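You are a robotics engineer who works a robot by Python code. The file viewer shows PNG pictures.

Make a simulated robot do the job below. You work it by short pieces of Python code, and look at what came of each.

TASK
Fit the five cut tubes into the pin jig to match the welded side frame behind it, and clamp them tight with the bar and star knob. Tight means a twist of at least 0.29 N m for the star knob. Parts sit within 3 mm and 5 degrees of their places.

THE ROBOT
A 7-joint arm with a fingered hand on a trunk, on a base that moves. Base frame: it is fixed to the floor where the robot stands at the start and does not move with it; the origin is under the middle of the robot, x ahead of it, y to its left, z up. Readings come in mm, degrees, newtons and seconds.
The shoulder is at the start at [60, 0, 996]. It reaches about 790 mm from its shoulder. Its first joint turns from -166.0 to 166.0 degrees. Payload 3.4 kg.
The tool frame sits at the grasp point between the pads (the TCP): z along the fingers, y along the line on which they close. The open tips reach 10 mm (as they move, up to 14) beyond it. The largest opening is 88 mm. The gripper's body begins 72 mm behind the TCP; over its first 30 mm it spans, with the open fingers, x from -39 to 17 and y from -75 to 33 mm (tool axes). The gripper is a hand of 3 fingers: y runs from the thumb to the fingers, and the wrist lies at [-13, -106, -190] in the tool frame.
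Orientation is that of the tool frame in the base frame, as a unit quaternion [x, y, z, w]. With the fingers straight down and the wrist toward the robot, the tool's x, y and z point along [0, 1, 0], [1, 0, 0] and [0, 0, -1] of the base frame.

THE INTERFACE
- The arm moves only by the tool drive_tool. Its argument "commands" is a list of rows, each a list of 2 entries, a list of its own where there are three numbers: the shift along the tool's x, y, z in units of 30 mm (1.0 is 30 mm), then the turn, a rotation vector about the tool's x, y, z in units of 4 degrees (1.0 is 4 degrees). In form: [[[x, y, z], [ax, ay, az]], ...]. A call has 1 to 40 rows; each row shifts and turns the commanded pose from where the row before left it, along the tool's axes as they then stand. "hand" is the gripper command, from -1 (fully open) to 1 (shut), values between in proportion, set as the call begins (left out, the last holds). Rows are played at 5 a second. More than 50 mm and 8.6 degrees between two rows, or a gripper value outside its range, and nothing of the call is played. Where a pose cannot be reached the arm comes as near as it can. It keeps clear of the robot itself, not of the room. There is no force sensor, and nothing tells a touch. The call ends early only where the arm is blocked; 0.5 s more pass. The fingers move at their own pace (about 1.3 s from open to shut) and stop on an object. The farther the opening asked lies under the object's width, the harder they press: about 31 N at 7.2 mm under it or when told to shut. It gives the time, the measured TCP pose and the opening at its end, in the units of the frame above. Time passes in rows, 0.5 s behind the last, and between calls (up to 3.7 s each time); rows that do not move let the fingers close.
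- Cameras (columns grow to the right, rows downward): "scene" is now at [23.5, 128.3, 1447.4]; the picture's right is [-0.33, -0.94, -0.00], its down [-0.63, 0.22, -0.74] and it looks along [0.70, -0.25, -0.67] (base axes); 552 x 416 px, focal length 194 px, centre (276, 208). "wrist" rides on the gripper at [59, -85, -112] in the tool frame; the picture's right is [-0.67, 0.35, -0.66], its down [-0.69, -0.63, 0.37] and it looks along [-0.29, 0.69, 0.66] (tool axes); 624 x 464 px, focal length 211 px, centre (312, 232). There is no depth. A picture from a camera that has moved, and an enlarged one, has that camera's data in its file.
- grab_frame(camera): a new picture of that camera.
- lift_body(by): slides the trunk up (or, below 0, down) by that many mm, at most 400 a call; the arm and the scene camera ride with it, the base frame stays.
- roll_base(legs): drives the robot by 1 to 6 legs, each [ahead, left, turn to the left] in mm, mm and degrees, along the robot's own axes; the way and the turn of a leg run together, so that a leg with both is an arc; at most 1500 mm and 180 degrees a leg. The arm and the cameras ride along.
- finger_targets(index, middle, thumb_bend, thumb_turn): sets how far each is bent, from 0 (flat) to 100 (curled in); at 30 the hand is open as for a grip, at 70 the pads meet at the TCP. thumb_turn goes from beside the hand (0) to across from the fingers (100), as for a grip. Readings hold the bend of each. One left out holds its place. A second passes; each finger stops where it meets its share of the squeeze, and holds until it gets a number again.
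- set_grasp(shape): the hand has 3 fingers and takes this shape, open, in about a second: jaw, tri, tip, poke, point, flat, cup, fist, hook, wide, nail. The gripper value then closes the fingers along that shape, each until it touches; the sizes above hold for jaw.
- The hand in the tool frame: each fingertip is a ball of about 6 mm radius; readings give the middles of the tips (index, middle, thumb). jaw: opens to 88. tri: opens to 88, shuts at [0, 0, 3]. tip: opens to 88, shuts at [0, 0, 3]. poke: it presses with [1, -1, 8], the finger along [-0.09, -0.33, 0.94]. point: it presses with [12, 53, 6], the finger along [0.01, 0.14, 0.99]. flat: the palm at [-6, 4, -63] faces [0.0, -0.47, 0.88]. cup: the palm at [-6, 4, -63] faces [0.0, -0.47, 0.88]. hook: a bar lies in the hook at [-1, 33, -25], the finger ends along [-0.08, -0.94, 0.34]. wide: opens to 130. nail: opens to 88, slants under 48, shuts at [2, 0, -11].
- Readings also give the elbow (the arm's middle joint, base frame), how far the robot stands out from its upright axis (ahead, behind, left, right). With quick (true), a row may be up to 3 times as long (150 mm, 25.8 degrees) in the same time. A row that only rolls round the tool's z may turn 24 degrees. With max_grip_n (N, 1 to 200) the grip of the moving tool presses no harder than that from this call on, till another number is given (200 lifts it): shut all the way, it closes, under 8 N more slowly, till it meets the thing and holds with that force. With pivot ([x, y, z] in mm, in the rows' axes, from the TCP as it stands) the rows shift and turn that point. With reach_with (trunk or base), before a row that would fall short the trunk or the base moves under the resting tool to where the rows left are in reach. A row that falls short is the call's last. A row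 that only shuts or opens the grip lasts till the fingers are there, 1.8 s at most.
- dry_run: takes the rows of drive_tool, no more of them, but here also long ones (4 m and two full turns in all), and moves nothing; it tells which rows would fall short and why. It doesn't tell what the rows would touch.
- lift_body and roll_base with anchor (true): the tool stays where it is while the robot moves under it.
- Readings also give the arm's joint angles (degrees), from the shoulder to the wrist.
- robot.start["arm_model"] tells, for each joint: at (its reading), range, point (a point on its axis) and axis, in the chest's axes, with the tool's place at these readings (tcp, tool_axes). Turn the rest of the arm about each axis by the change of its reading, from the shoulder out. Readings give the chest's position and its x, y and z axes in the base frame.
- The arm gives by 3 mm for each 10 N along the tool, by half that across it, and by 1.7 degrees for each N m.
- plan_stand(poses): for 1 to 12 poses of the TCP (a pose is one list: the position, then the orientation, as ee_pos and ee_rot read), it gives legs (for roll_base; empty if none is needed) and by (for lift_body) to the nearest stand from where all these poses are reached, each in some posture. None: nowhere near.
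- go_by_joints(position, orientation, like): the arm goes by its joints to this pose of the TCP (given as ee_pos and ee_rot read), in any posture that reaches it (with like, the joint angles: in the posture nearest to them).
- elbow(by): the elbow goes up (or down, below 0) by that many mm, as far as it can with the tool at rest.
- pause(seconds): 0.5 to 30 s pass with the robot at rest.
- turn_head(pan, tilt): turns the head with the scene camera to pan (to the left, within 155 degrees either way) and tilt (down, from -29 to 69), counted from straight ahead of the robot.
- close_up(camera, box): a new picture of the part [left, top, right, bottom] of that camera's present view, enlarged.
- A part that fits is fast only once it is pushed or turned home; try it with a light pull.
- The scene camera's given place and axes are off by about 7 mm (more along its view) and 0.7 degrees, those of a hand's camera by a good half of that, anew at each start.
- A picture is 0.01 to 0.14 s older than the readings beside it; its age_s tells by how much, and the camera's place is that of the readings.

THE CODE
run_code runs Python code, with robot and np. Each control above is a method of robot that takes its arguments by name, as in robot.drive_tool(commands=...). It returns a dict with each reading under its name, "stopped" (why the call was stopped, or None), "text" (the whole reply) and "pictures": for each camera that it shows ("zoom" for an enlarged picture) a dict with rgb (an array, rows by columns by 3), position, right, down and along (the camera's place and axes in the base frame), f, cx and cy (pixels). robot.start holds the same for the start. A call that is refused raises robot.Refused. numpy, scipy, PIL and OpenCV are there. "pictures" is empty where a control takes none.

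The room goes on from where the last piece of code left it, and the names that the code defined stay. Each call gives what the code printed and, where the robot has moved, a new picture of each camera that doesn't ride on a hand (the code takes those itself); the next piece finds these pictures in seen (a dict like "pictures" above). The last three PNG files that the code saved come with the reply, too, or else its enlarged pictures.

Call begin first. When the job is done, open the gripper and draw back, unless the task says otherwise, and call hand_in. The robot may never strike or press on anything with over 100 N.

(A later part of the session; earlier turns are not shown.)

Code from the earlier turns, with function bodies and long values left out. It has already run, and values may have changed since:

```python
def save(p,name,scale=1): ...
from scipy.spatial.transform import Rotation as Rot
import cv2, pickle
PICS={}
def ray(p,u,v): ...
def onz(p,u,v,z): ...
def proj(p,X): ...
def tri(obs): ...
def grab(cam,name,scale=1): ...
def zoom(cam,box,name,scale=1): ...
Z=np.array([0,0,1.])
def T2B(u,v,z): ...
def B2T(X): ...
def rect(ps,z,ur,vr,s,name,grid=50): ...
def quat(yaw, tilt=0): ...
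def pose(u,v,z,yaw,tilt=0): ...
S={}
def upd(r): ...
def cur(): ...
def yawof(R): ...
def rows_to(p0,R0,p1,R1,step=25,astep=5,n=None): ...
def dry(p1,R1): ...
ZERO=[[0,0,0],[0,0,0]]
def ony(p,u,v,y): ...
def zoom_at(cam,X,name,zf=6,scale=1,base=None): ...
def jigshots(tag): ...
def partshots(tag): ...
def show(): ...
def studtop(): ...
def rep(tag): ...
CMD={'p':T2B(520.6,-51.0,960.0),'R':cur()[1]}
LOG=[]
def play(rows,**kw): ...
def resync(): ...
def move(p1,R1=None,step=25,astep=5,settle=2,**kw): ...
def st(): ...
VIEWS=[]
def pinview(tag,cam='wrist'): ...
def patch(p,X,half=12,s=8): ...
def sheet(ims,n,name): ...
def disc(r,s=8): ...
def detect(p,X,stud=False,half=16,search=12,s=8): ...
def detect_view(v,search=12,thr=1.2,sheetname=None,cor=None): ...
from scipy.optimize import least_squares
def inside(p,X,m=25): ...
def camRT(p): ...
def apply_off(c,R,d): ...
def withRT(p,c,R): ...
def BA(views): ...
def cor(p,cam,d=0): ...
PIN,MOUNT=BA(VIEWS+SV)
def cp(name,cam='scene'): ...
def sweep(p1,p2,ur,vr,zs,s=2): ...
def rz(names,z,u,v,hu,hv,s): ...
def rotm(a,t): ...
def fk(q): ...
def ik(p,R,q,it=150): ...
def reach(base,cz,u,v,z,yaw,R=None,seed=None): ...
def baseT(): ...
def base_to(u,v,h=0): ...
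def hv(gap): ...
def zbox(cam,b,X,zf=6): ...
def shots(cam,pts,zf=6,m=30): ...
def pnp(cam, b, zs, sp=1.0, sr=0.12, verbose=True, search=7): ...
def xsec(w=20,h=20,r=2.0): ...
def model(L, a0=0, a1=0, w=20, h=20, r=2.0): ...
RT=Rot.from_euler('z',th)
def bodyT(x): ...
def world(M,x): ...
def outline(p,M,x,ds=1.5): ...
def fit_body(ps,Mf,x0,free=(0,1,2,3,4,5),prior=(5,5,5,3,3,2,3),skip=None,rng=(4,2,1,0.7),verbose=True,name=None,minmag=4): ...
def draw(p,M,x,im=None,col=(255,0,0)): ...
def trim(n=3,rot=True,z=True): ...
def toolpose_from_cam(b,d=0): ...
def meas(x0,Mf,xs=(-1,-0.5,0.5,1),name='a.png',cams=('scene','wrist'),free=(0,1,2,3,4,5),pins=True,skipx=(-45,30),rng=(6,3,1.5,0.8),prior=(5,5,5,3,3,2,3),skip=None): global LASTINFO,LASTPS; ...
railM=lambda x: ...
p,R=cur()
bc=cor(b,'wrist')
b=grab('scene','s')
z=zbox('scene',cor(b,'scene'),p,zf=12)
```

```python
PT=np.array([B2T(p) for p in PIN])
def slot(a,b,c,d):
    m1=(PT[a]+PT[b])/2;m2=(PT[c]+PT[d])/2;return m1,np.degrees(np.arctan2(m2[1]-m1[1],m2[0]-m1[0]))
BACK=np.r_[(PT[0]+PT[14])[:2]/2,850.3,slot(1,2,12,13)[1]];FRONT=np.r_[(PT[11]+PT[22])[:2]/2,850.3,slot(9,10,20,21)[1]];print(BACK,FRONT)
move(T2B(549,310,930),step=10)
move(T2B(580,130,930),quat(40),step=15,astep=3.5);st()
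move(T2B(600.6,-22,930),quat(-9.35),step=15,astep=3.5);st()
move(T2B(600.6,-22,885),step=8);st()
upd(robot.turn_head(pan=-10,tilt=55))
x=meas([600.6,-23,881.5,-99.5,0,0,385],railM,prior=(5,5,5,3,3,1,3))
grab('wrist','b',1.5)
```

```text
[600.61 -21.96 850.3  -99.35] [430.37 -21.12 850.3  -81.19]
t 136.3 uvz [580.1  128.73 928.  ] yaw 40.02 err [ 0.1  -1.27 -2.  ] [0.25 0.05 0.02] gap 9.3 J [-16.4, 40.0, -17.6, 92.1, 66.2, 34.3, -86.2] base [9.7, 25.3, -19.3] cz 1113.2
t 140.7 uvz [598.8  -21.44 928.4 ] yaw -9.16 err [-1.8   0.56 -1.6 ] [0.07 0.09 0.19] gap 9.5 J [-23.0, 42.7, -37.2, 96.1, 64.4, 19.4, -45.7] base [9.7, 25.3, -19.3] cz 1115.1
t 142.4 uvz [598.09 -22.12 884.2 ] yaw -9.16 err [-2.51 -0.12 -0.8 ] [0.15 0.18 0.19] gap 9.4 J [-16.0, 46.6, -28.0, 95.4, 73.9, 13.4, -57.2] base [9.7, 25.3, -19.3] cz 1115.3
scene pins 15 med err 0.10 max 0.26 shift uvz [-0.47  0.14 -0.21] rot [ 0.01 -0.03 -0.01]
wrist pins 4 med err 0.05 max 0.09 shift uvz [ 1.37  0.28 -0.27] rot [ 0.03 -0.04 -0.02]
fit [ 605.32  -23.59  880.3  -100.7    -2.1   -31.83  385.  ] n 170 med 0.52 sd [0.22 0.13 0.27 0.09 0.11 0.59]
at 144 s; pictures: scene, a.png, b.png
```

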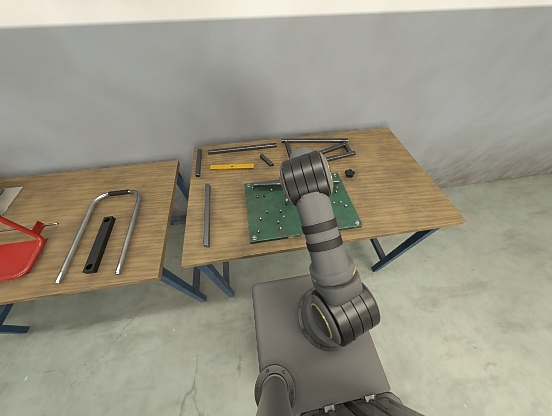

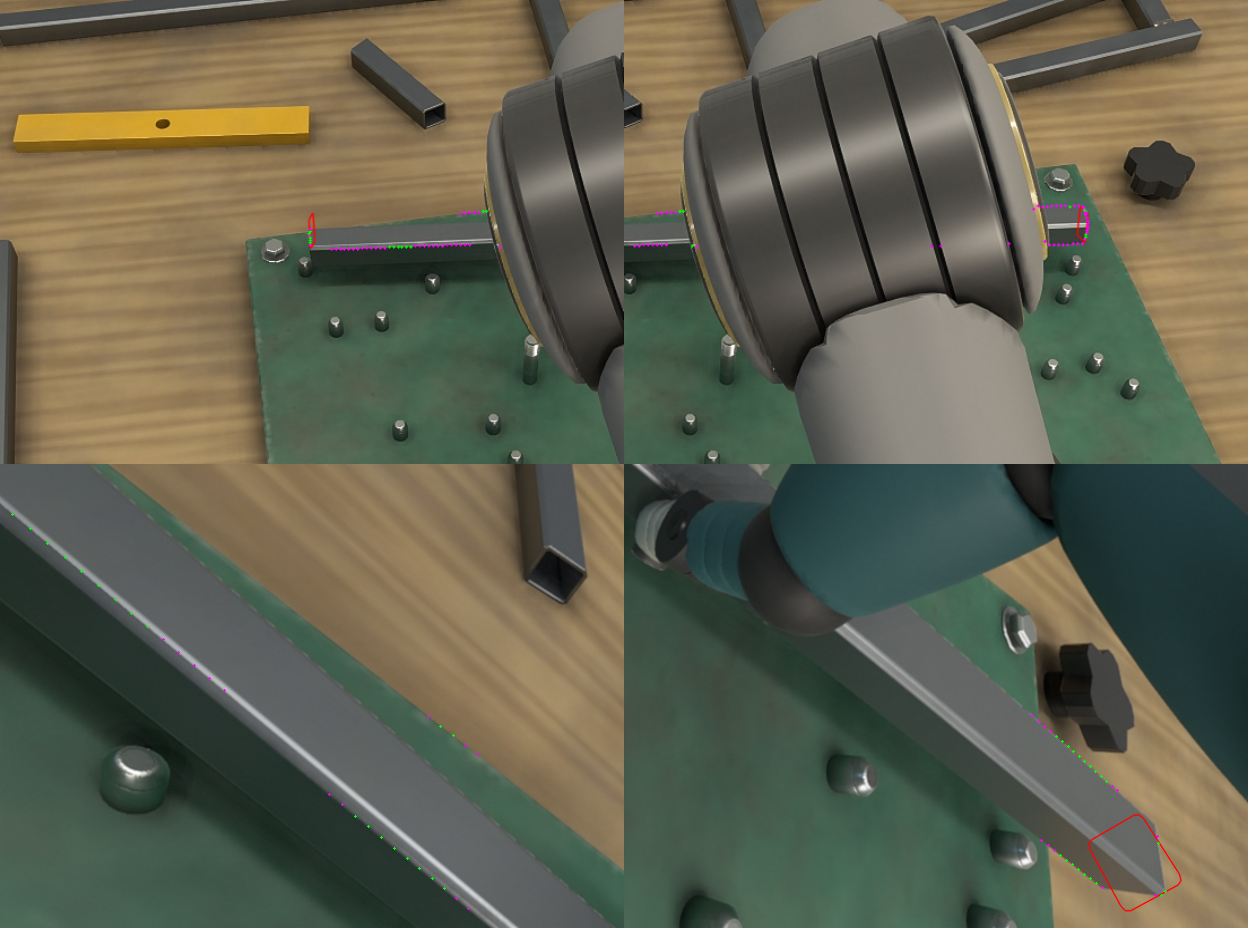

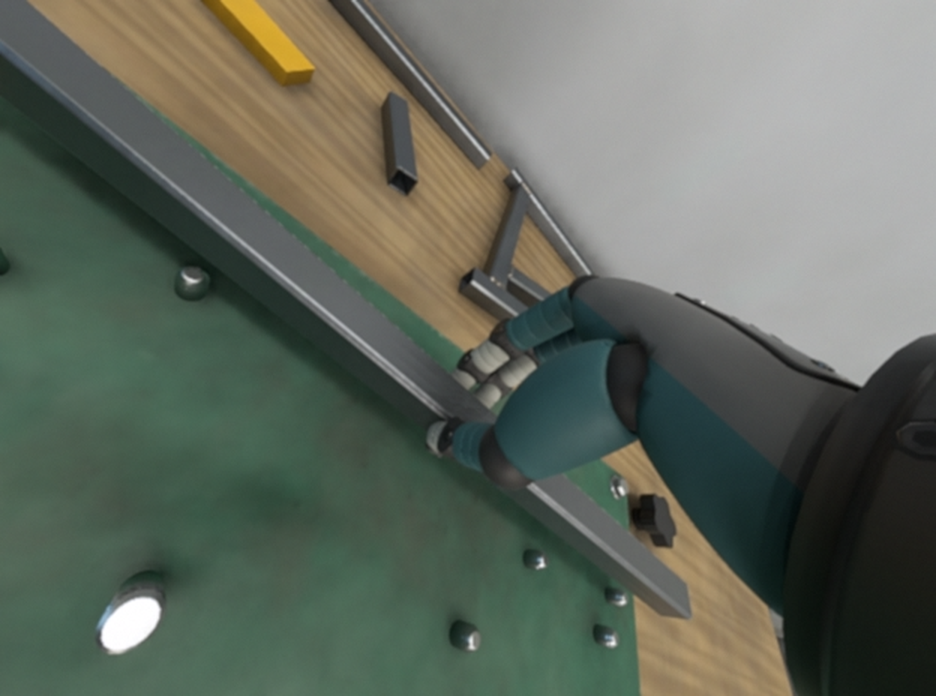

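```python
def fit_pts(ps,obs,x0,free=(0,1,2,3,4),prior=(20,20,20,10,10,3)):
    x=np.array(x0,float);free=list(free)
    def res(y):
        xx=x.copy();xx[free]=y;o=[]
        for k,m,q in obs:
            p=ps[k];sc=p['rgb'].shape[1]/624;X=world(np.array([m],float),xx)[0]
            o.append((proj(p,X)-np.array(q)*sc)*((X-p['position'])@p['along'])/p['f'])
        return np.concatenate(o+[(y-np.array(x0)[free])/np.array(prior)[free]])
    s=least_squares(res,x[free]);x[free]=s.x;print('pts',x,np.abs(s.fun).max());return x
h=192.5
# body y (left of +x) points to +u here
x=fit_pts(LASTPS,[(0,(-h,9,9.5),(311,229)),(0,(-h,-9,9.5),(311,247)),(0,(-h,-9.5,-9),(312,265)),(1,(h,9,9.5),(462,207)),(1,(h,-9,9.5),(464,224)),(3,(h,9,9.5),(531,358)),(3,(h,-9,9.5),(539,426)),(3,(h,-9.5,-9),(484,424))],[600,-22,880,-99.4,0,0,385])
x=fit_body(LASTPS,railM,x,skip=lambda k,m:abs(m[0])<30 or (k<2 and -65<m[0]<170) or (k==3 and m[0]<70),rng=(2,1.2,0.8),name='a.png',prior=(5,5,5,3,3,1))
print('ends',[B2T(e) for e in world(np.array([[-h,0,-10],[h,0,-10]]),x)])
```

```text
pts [600.54 -23.92 879.88 -98.5   -1.88   0.   385.  ] 1.9204462281705335
fit [597.05 -23.26 881.1  -97.59  -1.05   2.22 385.  ] n 172 med 0.10 sd [0.17 0.06 0.24 0.05 0.08 0.49]
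ends [array([622.85, 167.29, 867.6 ]), array([ 571.98, -214.27,  874.63])]
at 144 s; pictures: a.png
```

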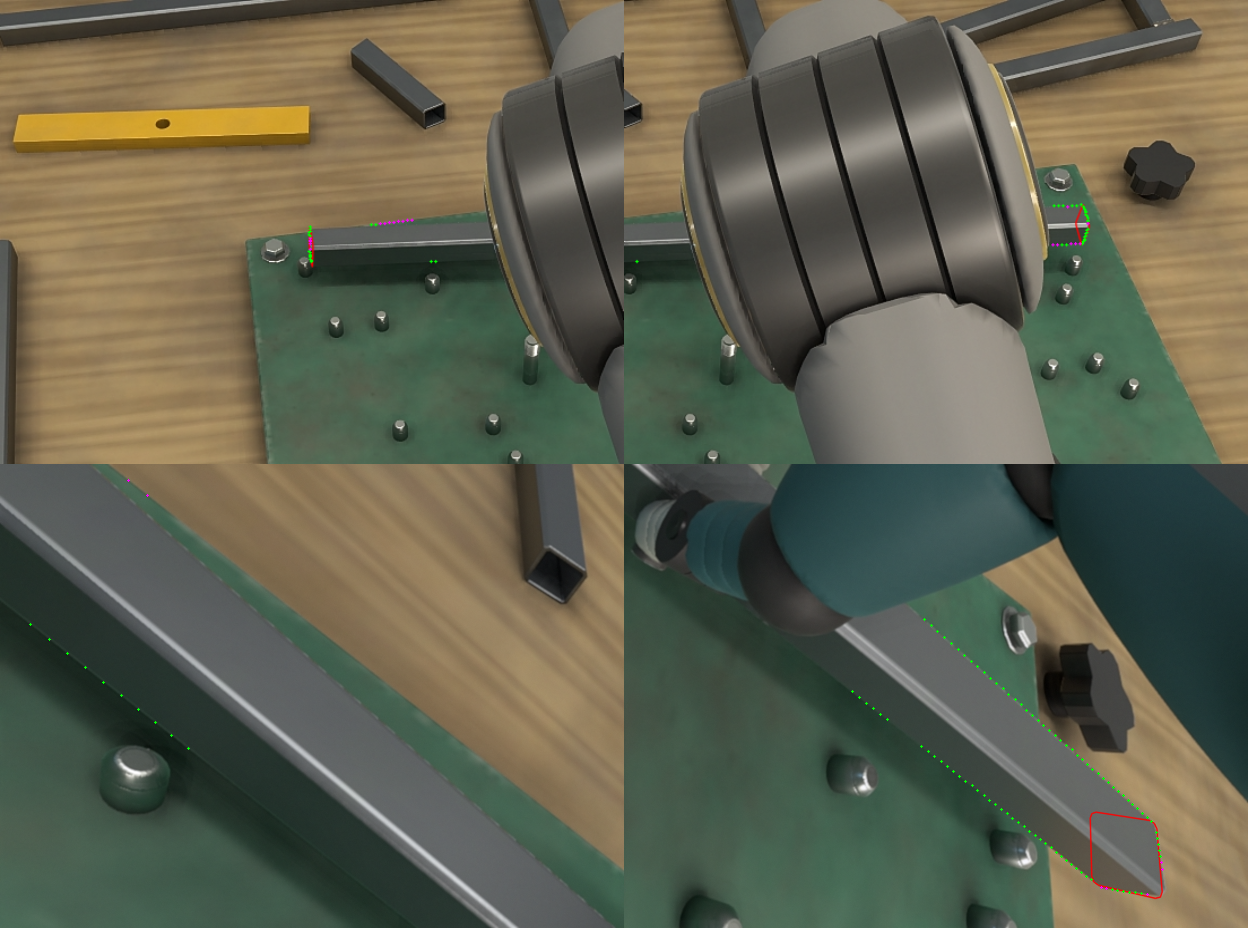

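```python
import inspect
def fit_body(ps,Mf,x0,free=(0,1,2,3,4,5),prior=(5,5,5,3,3,1,3),skip=None,rng=(4,2,1,0.7),verbose=True,name=None,minmag=1.5,xprior=None):
    x=np.array(x0,float);free=list(free);xi=x.copy() if xprior is None else np.array(xprior,float)
    ims=[cv2.GaussianBlur(p['rgb'].astype(np.float32),(0,0),0.8) for p in ps]
    for rg in rng:
        M=Mf(x);W=world(M,x);ob=[]
        for k,p in enumerate(ps):
            H,Wd=p['rgb'].shape[:2];cen=W.mean(0)
            for i,j,t in outline(p,M,x):
                X=W[i]*(1-t)+W[j]*t;dep=(X-p['position'])@p['along']
                if dep<20: continue
                q=proj(p,X)
                if not(8<q[0]<Wd-8 and 8<q[1]<H-8): continue
                if skip and skip(k,M[i]*(1-t)+M[j]*t): continue
                tg=proj(p,X+(W[j]-W[i])*1e-3)-q;tg/=np.linalg.norm(tg);n=np.array([-tg[1],tg[0]])
                if n@(proj(p,X+(cen-X)*1e-2)-q)>0:n=-n
                ppm=p['f']/dep;R_=max(rg*ppm,2.0);s=np.arange(-R_-1.5,R_+1.51,0.25)
                pts=q+s[:,None,None]*n+np.linspace(-1.2,1.2,7)[None,:,None]*max(ppm,2)*tg-0.5
                pr=cv2.remap(ims[k],pts[...,0].astype(np.float32),pts[...,1].astype(np.float32),cv2.INTER_LINEAR,borderMode=cv2.BORDER_REPLICATE).mean(1)
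                g=(pr[10:]-pr[:-10])/2.5;gm=g.mean(1,keepdims=True);mag=np.sqrt(gm[:,0]**2*0.5+6*((g-gm)**2).sum(1));ss=s[5:-5]
                pk=[a for a in range(1,len(mag)-1) if mag[a]>=mag[a-1] and mag[a]>mag[a+1] and mag[a]>max(minmag,0.5*mag.max())]
                if not pk: continue
                a=min(pk,key=lambda a:abs(ss[a]));ob.append((k,i,j,t,q+ss[a]*n,n,ppm))
        K=np.array([o[0] for o in ob]);I=np.array([o[1] for o in ob]);J=np.array([o[2] for o in ob]);Tt=np.array([o[3] for o in ob])[:,None];Q=np.array([o[4] for o in ob]);N=np.array([o[5] for o in ob]);PP=np.array([o[6] for o in ob])
        def res(y,raw=False):
            xx=x.copy();xx[free]=y;W=world(Mf(xx),xx);X=W[I]*(1-Tt)+W[J]*Tt;e=np.zeros(len(ob))
            for k,p in enumerate(ps):
                m=K==k
                if m.any(): e[m]=((proj(p,X[m])-Q[m])*N[m]).sum(1)/PP[m]
            if raw: return e
            return e/0.25
        y=x[free].copy();pr_=np.array(prior,float)[free]
        for it in range(12):
            e=res(y);Jm=np.stack([(res(y+1e-3*v)-e)/1e-3 for v in np.eye(len(y))],1);c=max(1.2,rg*1.5);w_=0.3/(1+(e/c)**2)
            Hs=Jm.T@(Jm*w_[:,None])+np.diag(1/pr_**2);y=y-np.linalg.solve(Hs,Jm.T@(w_*e)+(y-xi[free])/pr_**2)
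        x[free]=y
    e=res(y,True)
    if verbose: print('fit',x,'n',len(e),'inl %d'%(np.abs(e)<0.4).sum(),'med %.2f'%np.median(np.abs(e)),'sd',np.sqrt(np.diag(np.linalg.inv(Hs))))
    if name:
        o=[]
        for k,p in enumerate(ps):
            im=draw(p,Mf(x),x)
            for q,ee in zip(Q[K==k],e[K==k]): cv2.circle(im,(int(q[0]),int(q[1])),1,(0,255,0) if abs(ee)<0.4 else (255,0,255),-1)
            o.append(cv2.resize(im,(624,464)))
        sheet(o,min(len(o),2 if len(o)<5 else 3),name)
    return x
sk=lambda k,m:abs(m[0])<30 or (k<2 and -65<m[0]<170) or (k==3 and m[0]<70)
x=fit_body(LASTPS,railM,[598,-23.5,880.5,-98,-1.4,0,385],skip=sk,rng=(3,2,1.2,0.8),name='a.png')
print('ends',[B2T(e) for e in world(np.array([[-h,0,-10],[h,0,-10]]),x)])
```

```text
fit [598.01 -23.25 879.43 -97.91  -1.64   1.32 385.  ] n 317 inl 239 med 0.15 sd [0.2  0.1  0.25 0.07 0.09 0.64]
ends [array([624.66, 167.03, 863.94]), array([ 571.73, -214.16,  874.93])]
at 144 s; pictures: a.png
```

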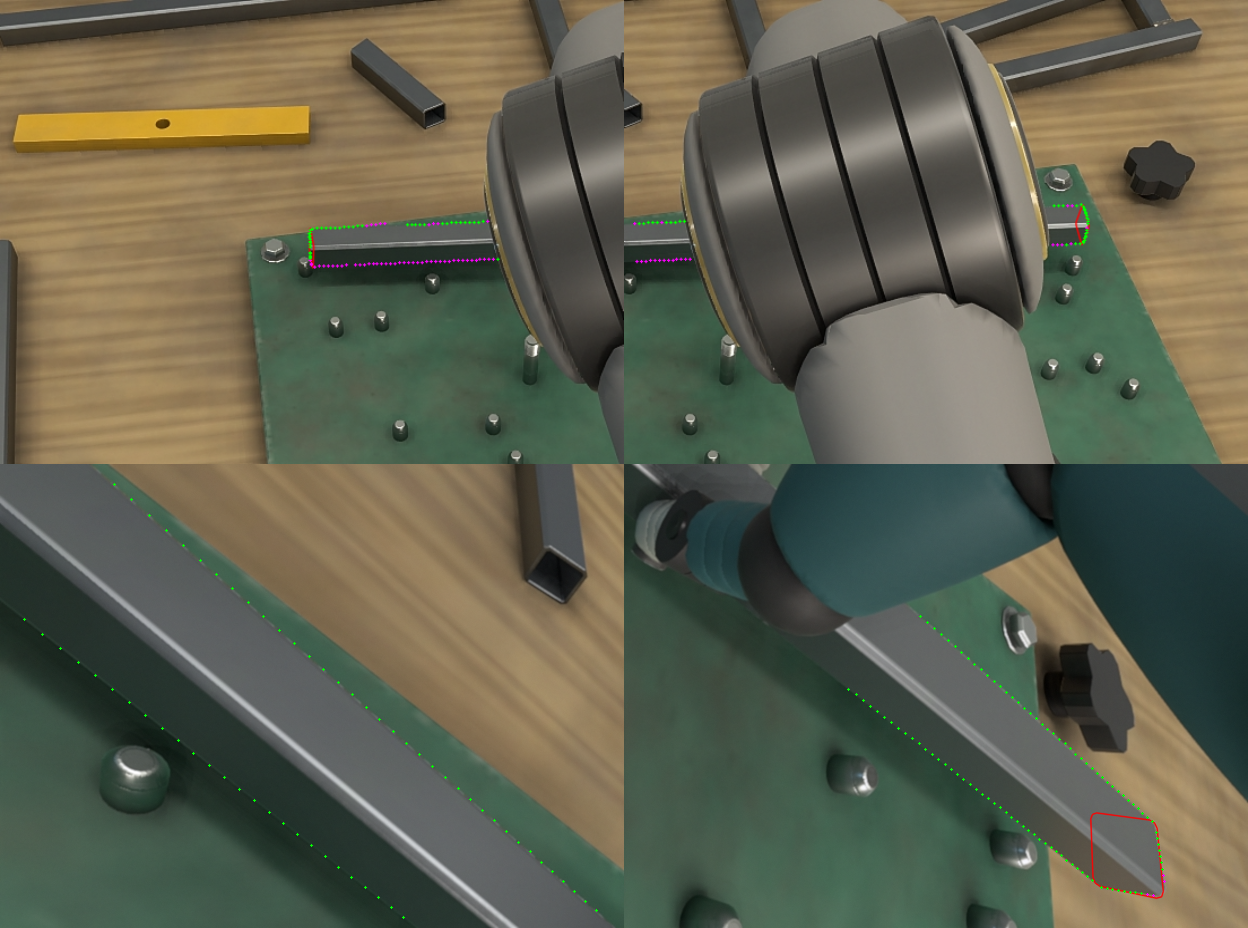

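```python
CIT_R=Rot.concatenate([v['ee'][1].inv()*camRT(v['base'])[1] for v in VIEWS]).mean()
print(np.mean([v['ee'][1].inv().apply(camRT(v['base'])[0]-v['ee'][0]) for v in VIEWS],0))
CIT_P=np.array([59,-85,-112.])
def true_tool(b,d):
    c,R=apply_off(*camRT(b),d);Rt=R*CIT_R.inv();return c-Rt.apply(CIT_P),Rt
def inhand(x,tool=None):
    p,R=tool or true_tool(*LASTINFO['wrist']);c,Rb=bodyT(x)
    ih=(R.inv().apply(c-p),R.inv()*Rb)
    print('in hand',ih[0],'xaxis',np.degrees(ih[1].as_matrix()[:,0]),'tool-cmd',B2T(p-CMD['p']),np.degrees(B2T((R*CMD['R'].inv()).as_rotvec())))
    return ih
def body_from(tool,ih,L):
    p,R=tool;c=p+R.apply(ih[0]);Rb=RT.inv()*R*ih[1];return np.r_[B2T(c),Rb.as_euler('ZYX',degrees=True),L]
def tool_for(xt,ih):
    c,Rb=bodyT(np.r_[xt,0,0][:6] if len(xt)==4 else xt);R=Rb*ih[1].inv();return c-R.apply(ih[0]),R
BIAS=np.zeros(3)
def put(xt,ih,**kw):
    p,R=tool_for(xt,ih);r=move(p-T2B(*BIAS),R,**kw);return r
def ends(x):
    return [B2T(e) for e in world(np.array([[-x[6]/2,0,-10],[x[6]/2,0,-10]]),x)]
x[5]=0;IH=inhand(x)
BIAS=np.array([-0.9,0,-1.2])
put([BACK[0],BACK[1],868,BACK[3]],IH,step=4,astep=0.5,settle=4);st()
def remeas(Mf,L,ih,skip,rng=(2.5,1.5,0.8),name='a.png',xs=(-1,-0.5,0.5,1),free=(0,1,2,3,4,5),cams=('scene','wrist'),prior=(2,2,1,2,2,1,3)):
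    global LASTPS,LASTINFO
    info={};ps=[];kinds=[]
    for cam in ('scene','wrist'):
        b2,z2=shots(cam,list(PIN),zf=6 if cam=='scene' else 5,m=20);info[cam]=(b2,pnp(cam,b2,z2,search=4))
    LASTINFO=info
    x0=body_from(true_tool(*info['wrist']),ih,L);print('pred',x0)
    c,R=bodyT(x0);pts=[c+R.apply([s*L/2,0,0]) for s in xs]
    for cam in cams:
        b,zs=shots(cam,pts,zf=6 if cam=='scene' else 3,m=60);ps+=[cor(z,cam,info[cam][1]) for z in zs];kinds+=[cam]*len(zs)
    LASTPS=ps
    x=fit_body(ps,Mf,x0,free=free,skip=lambda k,m:skip(kinds[k],m),rng=rng,name=name,prior=prior);print('ends',ends(x))
    return x
skr=lambda cam,m:(-65<m[0]<170) if cam=='scene' else (-25<m[0]<70)
x=remeas(railM,385,IH,skr);ih2=inhand(x);print('target ends',ends(np.r_[BACK,0,0,385]))
```

```text
[  58.97  -84.56 -111.39]
in hand [-1.68 -1.9   3.37] xaxis [-57.26   1.28  -1.67] tool-cmd [-0.45  0.1  -2.2 ] [0.05 0.13 0.16]
t 145.6 uvz [602.35 -21.57 870.9 ] yaw -10.50 err [-1.33 -0.81 -1.71] [0.04 0.02 0.14] gap 9.4 J [-12.8, 48.0, -24.2, 94.4, 77.6, 11.9, -60.1] base [9.7, 25.3, -19.3] cz 1115.3
scene pins 14 med err 0.12 max 0.20 shift uvz [0.09 0.2  0.42] rot [ 0.01  0.03 -0.02]
wrist pins 3 med err 0.07 max 0.11 shift uvz [-1.06  0.69 -0.53] rot [ 0.06 -0.02  0.03]
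pred [600.06 -21.94 866.68 -99.34   0.21  -0.02 385.  ]
fit [600.03 -22.02 866.7  -99.39   0.25   1.18 385.  ] n 322 inl 242 med 0.14 sd [0.18 0.1  0.23 0.06 0.08 0.64]
ends [array([631.64, 167.91, 857.53]), array([ 568.85, -211.93,  855.87])]
in hand [-1.76 -1.91  3.36] xaxis [-57.26   1.24  -1.63] tool-cmd [-1.45  0.01 -2.51] [ 0.21 -0.01  0.01]
target ends [array([631.89, 167.99, 840.3 ]), array([ 569.34, -211.9 ,  840.3 ])]
at 146 s; pictures: scene, a.png
```

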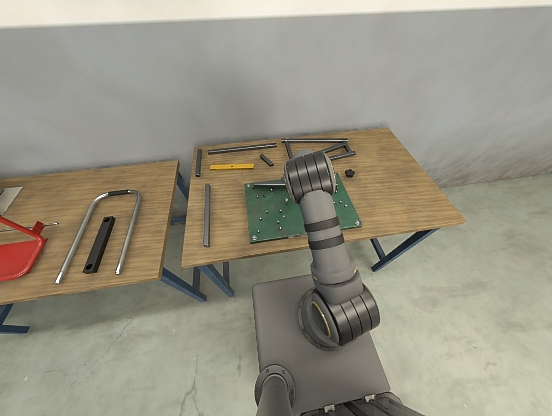

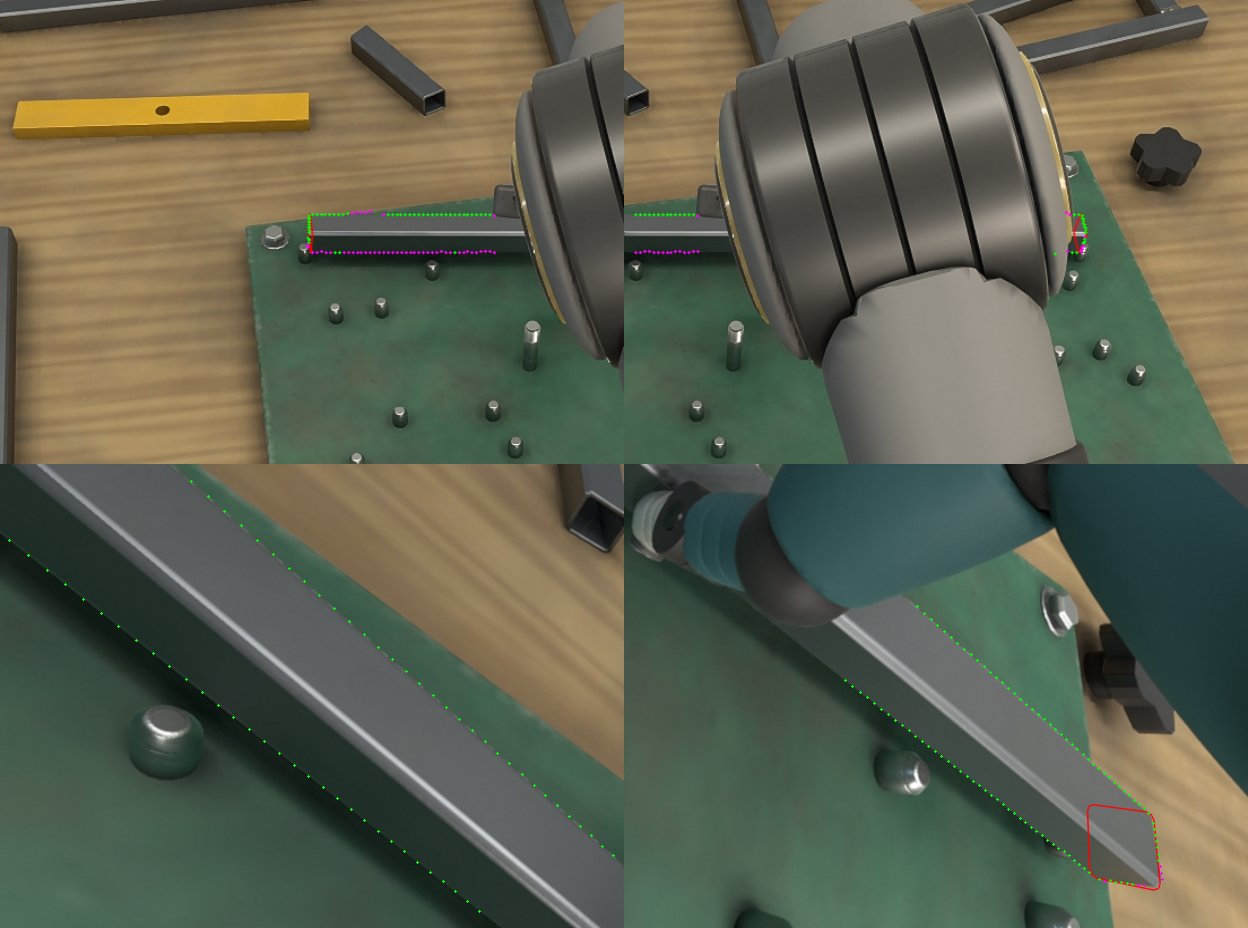

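```python
BIAS=np.array([-1.0,0,-2.0])
put([BACK[0],BACK[1],857,BACK[3]],IH,step=1.5,astep=0.5,settle=3);st()
x=remeas(railM,385,IH,skr);ih2=inhand(x)
```

```text
t 147.7 uvz [602.13 -21.54 860.5 ] yaw -10.50 err [-1.65 -0.78 -1.91] [0.04 0.02 0.14] gap 9.4 J [-10.5, 48.8, -21.1, 94.1, 80.3, 10.1, -64.1] base [9.7, 25.3, -19.3] cz 1115.3
scene pins 12 med err 0.12 max 0.38 shift uvz [-0.05  0.18  0.1 ] rot [-0.    0.   -0.01]
wrist pins 2 med err 0.02 max 0.03 shift uvz [-0.67  0.89 -0.67] rot [0.04 0.02 0.02]
pred [600.26 -21.83 856.5  -99.36   0.15  -0.03 385.  ]
fit [600.21 -21.92 856.63 -99.37  -0.1    1.25 385.  ] n 302 inl 230 med 0.08 sd [0.2  0.13 0.25 0.06 0.08 0.67]
ends [array([631.77, 167.96, 846.29]), array([ 569.08, -211.9 ,  846.98])]
in hand [-1.77 -1.92  3.23] xaxis [-57.25   1.28  -1.92] tool-cmd [-1.36  0.12 -2.5 ] [ 0.15  0.01 -0.01]
at 148 s; pictures: scene, a.png
```

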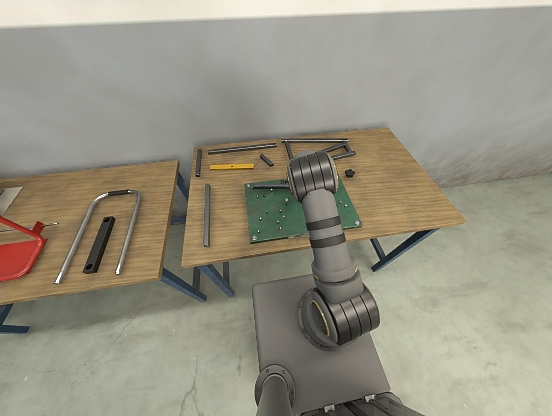

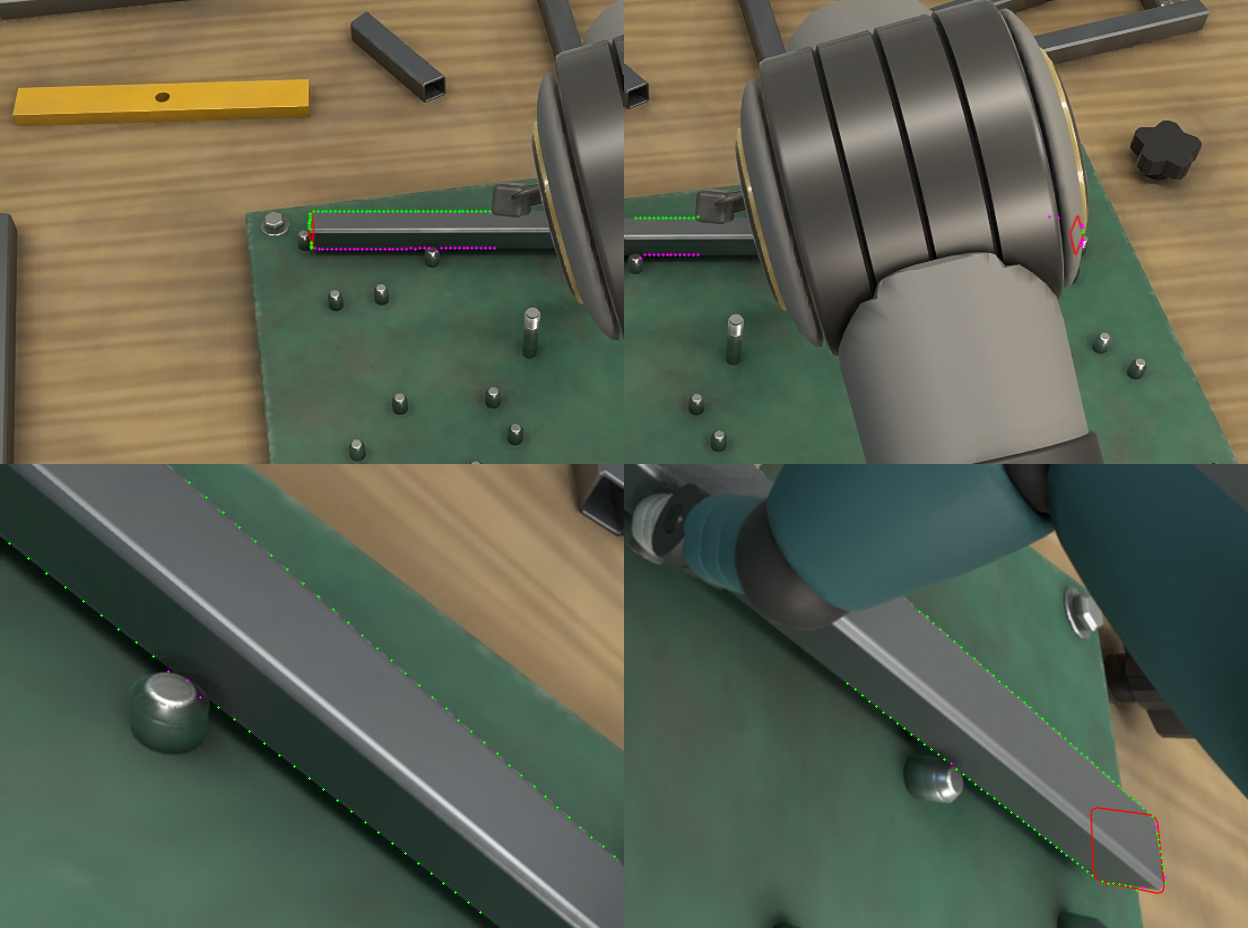

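```python
put([BACK[0],BACK[1],850.0,BACK[3]],IH,step=1.5,astep=0.5,settle=3);st()
play([ZERO]*6,hand=hv(42));st()
move(CMD['p']+Z*50,step=6);st()
move(T2B(600,-150,960),quat(0));st()
def check(x0,Mf,name='a.png',xs=(-1,0,1),free=(0,1,2,3,4),cams=('scene',),rng=(2,1.2,0.8),skip=None):
    return meas(x0,Mf,xs=xs,name=name,cams=cams,free=free,rng=rng,prior=(2,2,2,1,1,1,3),skip=skip or (lambda k,m:False))
x=check(np.r_[BACK,0,0,385],railM,cams=('scene','wrist'));print(ends(x))
```

```text
t 149.4 uvz [602.92 -19.88 853.  ] yaw -10.50 err [-0.86  0.88 -2.41] [0.04 0.02 0.14] gap 9.4 J [-9.1, 49.5, -19.3, 93.6, 81.9, 9.1, -66.4] base [9.7, 25.3, -19.3] cz 1115.3
t 151.8 uvz [602.59 -18.94 854.1 ] yaw -10.50 err [-1.19  1.82 -1.31] [0.04 0.02 0.14] gap 41.9 J [-8.9, 49.6, -19.1, 93.6, 82.1, 8.9, -66.7] base [9.7, 25.3, -19.3] cz 1115.3
t 154.1 uvz [602.95 -19.98 903.9 ] yaw -10.49 err [-0.83  0.78 -1.51] [0.21 0.04 0.14] gap 41.9 J [-18.4, 45.1, -31.6, 95.1, 69.4, 16.5, -49.7] base [9.7, 25.3, -19.3] cz 1115.3
t 155.9 uvz [ 598.76 -148.34  957.4 ] yaw -0.13 err [-1.24  1.66 -2.6 ] [ 0.26  0.37 -0.13] gap 41.9 J [1.3, 44.7, -32.0, 83.2, 65.3, 36.3, -66.5] base [9.7, 25.3, -19.3] cz 1115.5
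scene pins 11 med err 0.11 max 0.20 shift uvz [ 0.16  0.3  -0.01] rot [-0.02  0.02  0.  ]
wrist pins 7 med err 0.15 max 0.47 shift uvz [-0.24 -0.52 -0.24] rot [0.01 0.01 0.16]
fit [600.43 -21.38 849.58 -99.37   0.04   0.   385.  ] n 626 inl 505 med 0.07 sd [0.07 0.09 0.09 0.04 0.05]
[array([631.76, 168.56, 839.7 ]), array([ 569.1 , -211.3 ,  839.46])]
at 156 s; pictures: scene, a.png
```

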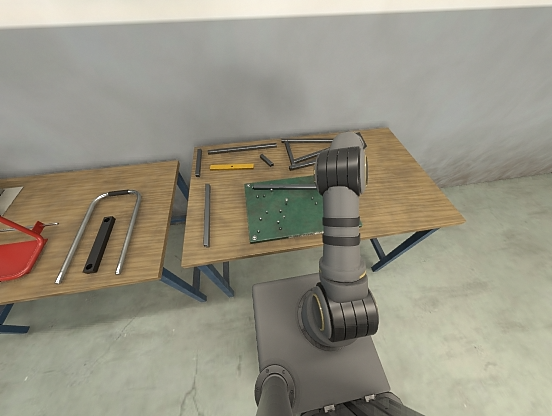

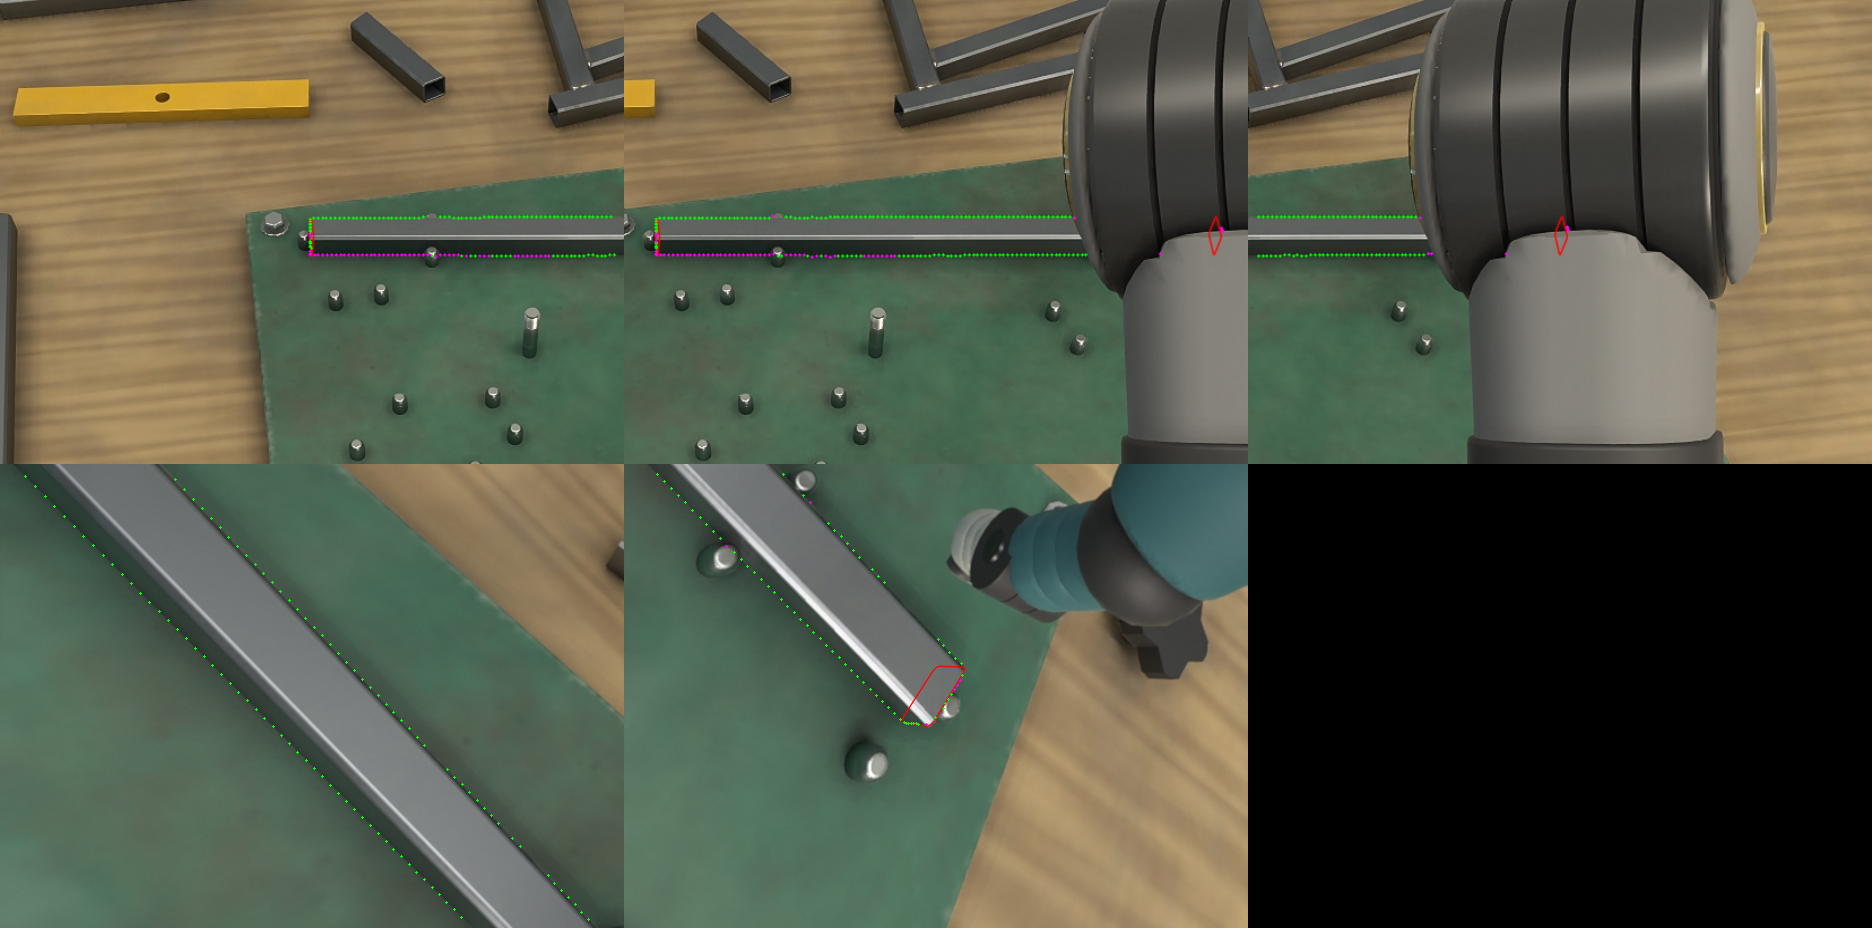

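```python
print(S['trunk travel left (down, up)'],S['stands out'])
wz=cor(PICS['w1z'],'wrist')
print([ony(wz,a/1.3,b/1.3,-85) for a,b in [(300,84),(186,226),(592,524),(460,556)]])
jc=cp('jC');d1=cor(PICS['d1'],'scene');d0=cor(PICS['d0'],'scene')
print('foot',B2T(onz(jc,197,374,0)),B2T(onz(jc,186,375,0)),B2T(onz(d0,379/1.6,359/1.6,0)),B2T(onz(d1,519/1.6,388/1.6,0)))
T={'rail2':(942,200,834,0),'lc':(869,439,834,90),'sc':(825,83,834,-60),'bar':(800,265,832,-7)}
for base in [(200,140,0),(240,140,0),(305,145,0)]:
    print(base)
    for k,t in T.items():print('  ',k,reach(base,1114,*t))
move(T2B(500,50,1000),quat(0));st()
base_to(60,140)
upd(robot.turn_head(pan=45,tilt=69))
b=grab('scene','a',1.6);zoom('scene',[200,110,400,260],'b',1.6)
```

```text
[-587.0, 3.0] [654.0, 279.0, 272.0, 274.0]
[array([-106.64,  -85.  ,  955.5 ]), array([-106.42,  -85.  ,  877.85]), array([174.62, -85.  , 953.07]), array([131.77, -85.  , 876.26])]
foot [350.77 422.34   0.  ] [355.98 472.97   0.  ] [360.48 423.96   0.  ] [380.38 420.77   0.  ]
(200, 140, 0)
   rail2 wd 584 err 9.4 margin 23 q [-4. 85.  2. 25. -8. 32.  9.]
   lc wd 657 err 76.8 margin 19 q [-16.  87.  12.  21.  23.  62. -85.]
   sc wd 509 err 0.0 margin 52 q [-19.  66. -26.  69. -19.  35.  85.]
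   bar wd 460 err 0.0 margin 59 q [-33.  56. -22.  88.  -4.   6.  36.]
(240, 140, 0)
   rail2 wd 545 err 0.0 margin 46 q [-7. 72. -4. 51. -1. 20.  8.]
   lc wd 619 err 42.3 margin 19 q [-17.  87.  12.  21.  25.  62. -84.]
   sc wd 470 err 0.0 margin 58 q [-26.  60. -31.  85. -18.  28.  87.]
   bar wd 422 err 0.0 margin 47 q [-40.  52. -26. 100.  -4.   0.  39.]
(305, 145, 0)
   rail2 wd 481 err 0.0 margin 61 q [-9. 57. -5. 81. -0.  6.  8.]
   lc wd 557 err 0.0 margin 41 q [-13.  77.  17.  43.  24.  52. -88.]
   sc wd 406 err 0.0 margin 42 q [-36.  54. -38. 104. -17.  18.  90.]
   bar wd 361 err 0.0 margin 30 q [-51.  46. -33. 117.  -2.  -8.  42.]
t 159.3 uvz [497.45  51.19 998.3 ] yaw -0.04 err [-2.55  1.19 -1.7 ] [ 0.13  0.19 -0.04] gap 41.9 J [-49.2, 13.8, -50.6, 121.7, 37.0, 14.9, -29.8] base [9.7, 25.3, -19.3] cz 1115.1
base [ 59.2 138.2  -0.2] ee-cmd [-1.91  3.04 -1.6 ] dyaw 0.20
at 163 s; pictures: scene, a.png, b.png
```

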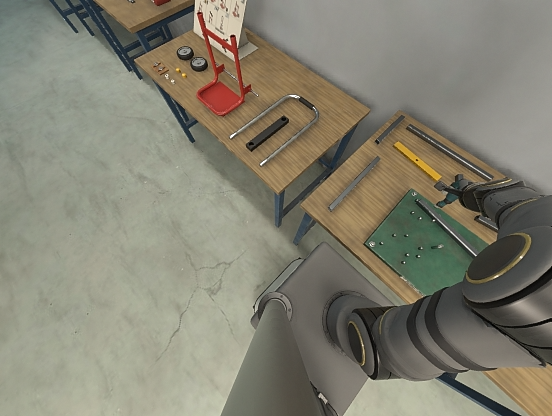

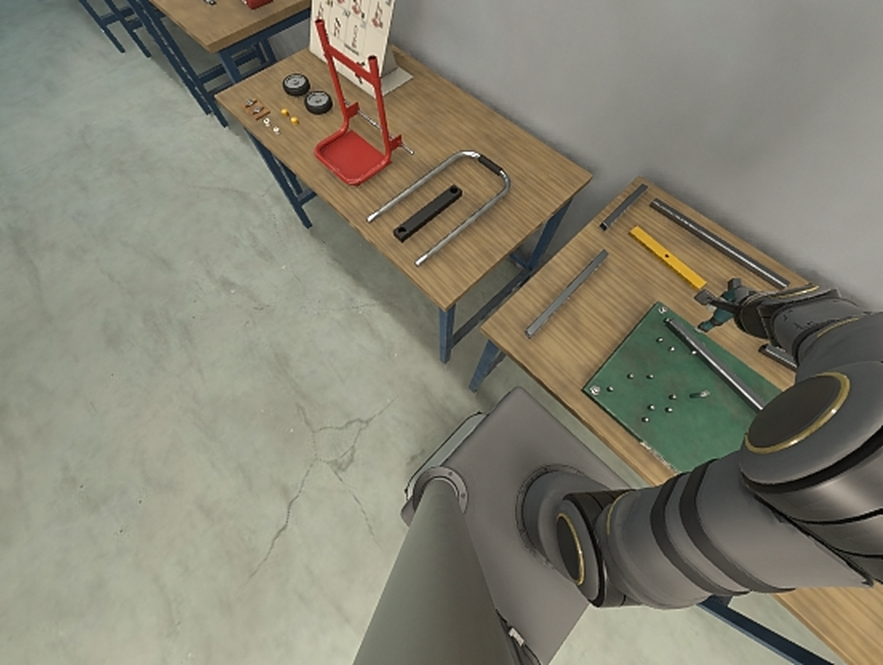

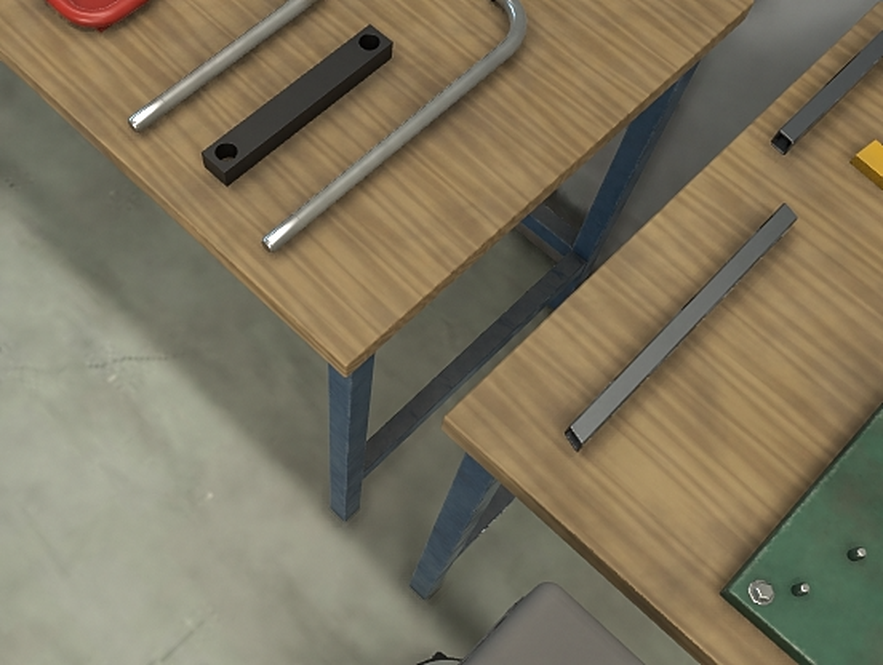

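```python
print(S['stands out'])
r=upd(robot.lift_body(by=2.5));CMD['p']=CMD['p']+Z*2.5
base_to(150,138);print(S['stands out'],S['trunk travel left (down, up)'])
upd(robot.turn_head(pan=10,tilt=69))
b=grab('scene','a',1.6)
base_to(235,138);print(S['stands out'],S['trunk travel left (down, up)'])
b=grab('scene','b',1.6)
```

```text
[554.0, 265.0, 270.0, 268.0]
base [146.8 137.    0.1] ee-cmd [ 0.03  3.63 -1.7 ] dyaw 0.06
[554.0, 272.0, 270.0, 269.0] [-588.0, 2.0]
base [234.5 137.7  -0.3] ee-cmd [-0.5   7.93 -0.1 ] dyaw 0.46
[554.0, 271.0, 271.0, 270.0] [-588.0, 2.0]
at 169 s; pictures: scene, a.png, b.png
```

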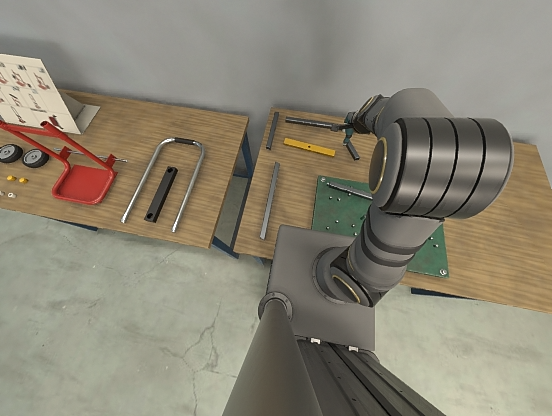

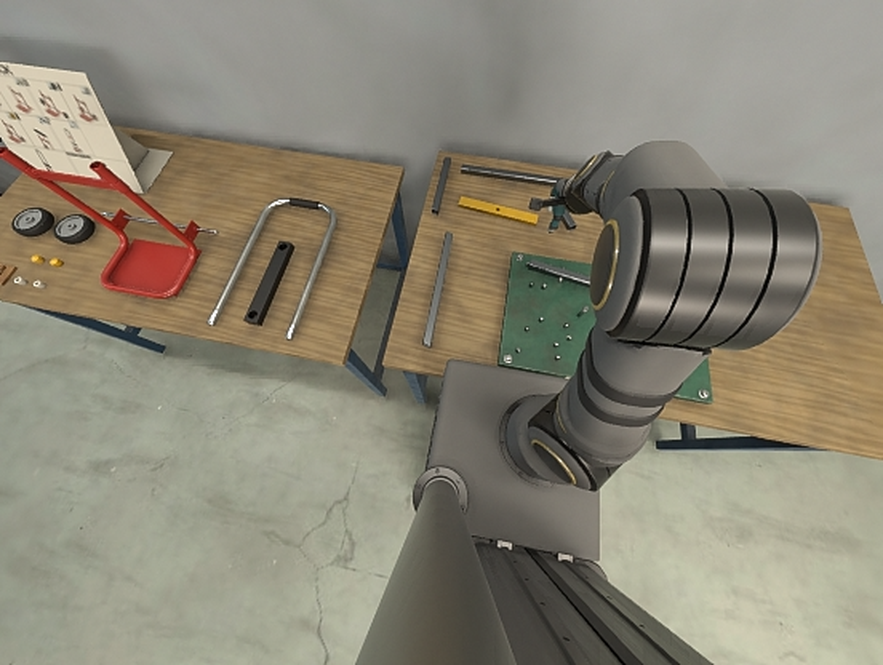

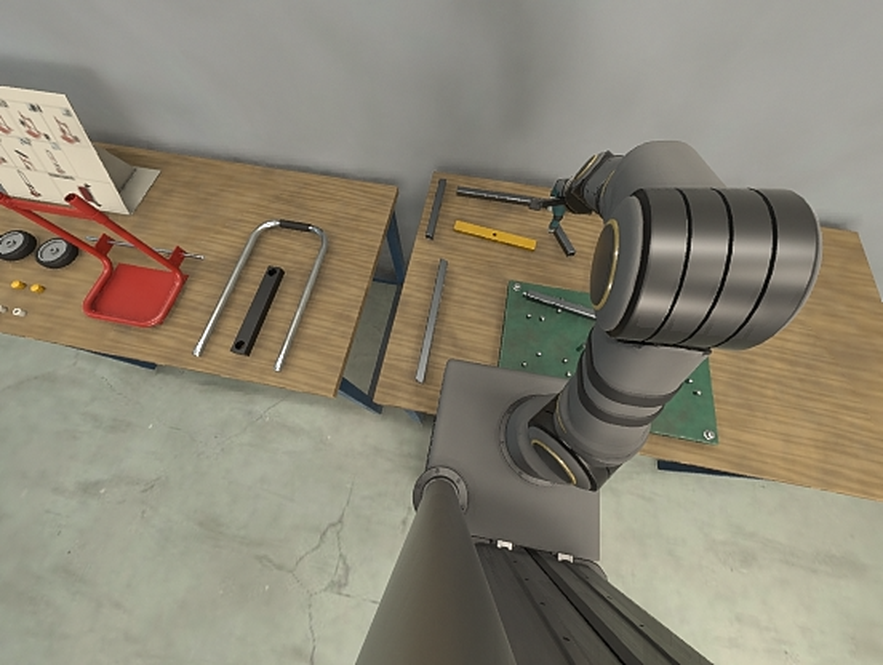

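```python
resync()
print(dry(T2B(942,200,834),quat(0))['text'])
move(T2B(850,200,940),quat(0));st()
move(T2B(930,200,890),quat(0),step=15);st();print(S['trunk travel left (down, up)'])
upd(robot.turn_head(pan=0,tilt=50))
x=meas(np.r_[942.5,199.7,830.4,90,0,0,385],railM,xs=(-1,0.5,1),cams=('scene',),free=(0,1,3),rng=(3,1.5,0.8),skip=lambda k,m:-150<m[0]<60)
grab('wrist','b',1.5)
```

```text
every row is in reach
fingertips at the last pose, as now bent (base frame): [[982.0, -130.0, 830.0], [977.0, -144.0, 830.0], [929.0, -117.0, 831.0]]
t 170.7 uvz [849.57 198.8  938.3 ] yaw -0.20 err [-0.43 -1.2  -1.7 ] [ 0.2   0.28 -0.2 ] gap 41.9 J [-31.2, 43.5, -34.1, 90.7, 50.2, 19.9, -30.3] base [266.9, 51.5, -19.8] cz 1113.6
t 173.5 uvz [929.06 199.89 889.6 ] yaw -0.04 err [-0.94 -0.11 -0.4 ] [ 0.13  0.19 -0.04] gap 41.9 J [-22.8, 66.7, -34.9, 58.9, 49.1, 28.1, -19.7] base [266.9, 51.5, -19.8] cz 1113.6
[-588.0, 2.0]
scene pins 11 med err 0.14 max 0.29 shift uvz [0.27 0.24 0.77] rot [ 0.01  0.02 -0.03]
fit [942.8  199.79 830.4   89.87   0.     0.   385.  ] n 156 inl 118 med 0.27 sd [0.09 0.08 0.03]
at 175 s; pictures: scene, a.png, b.png
```

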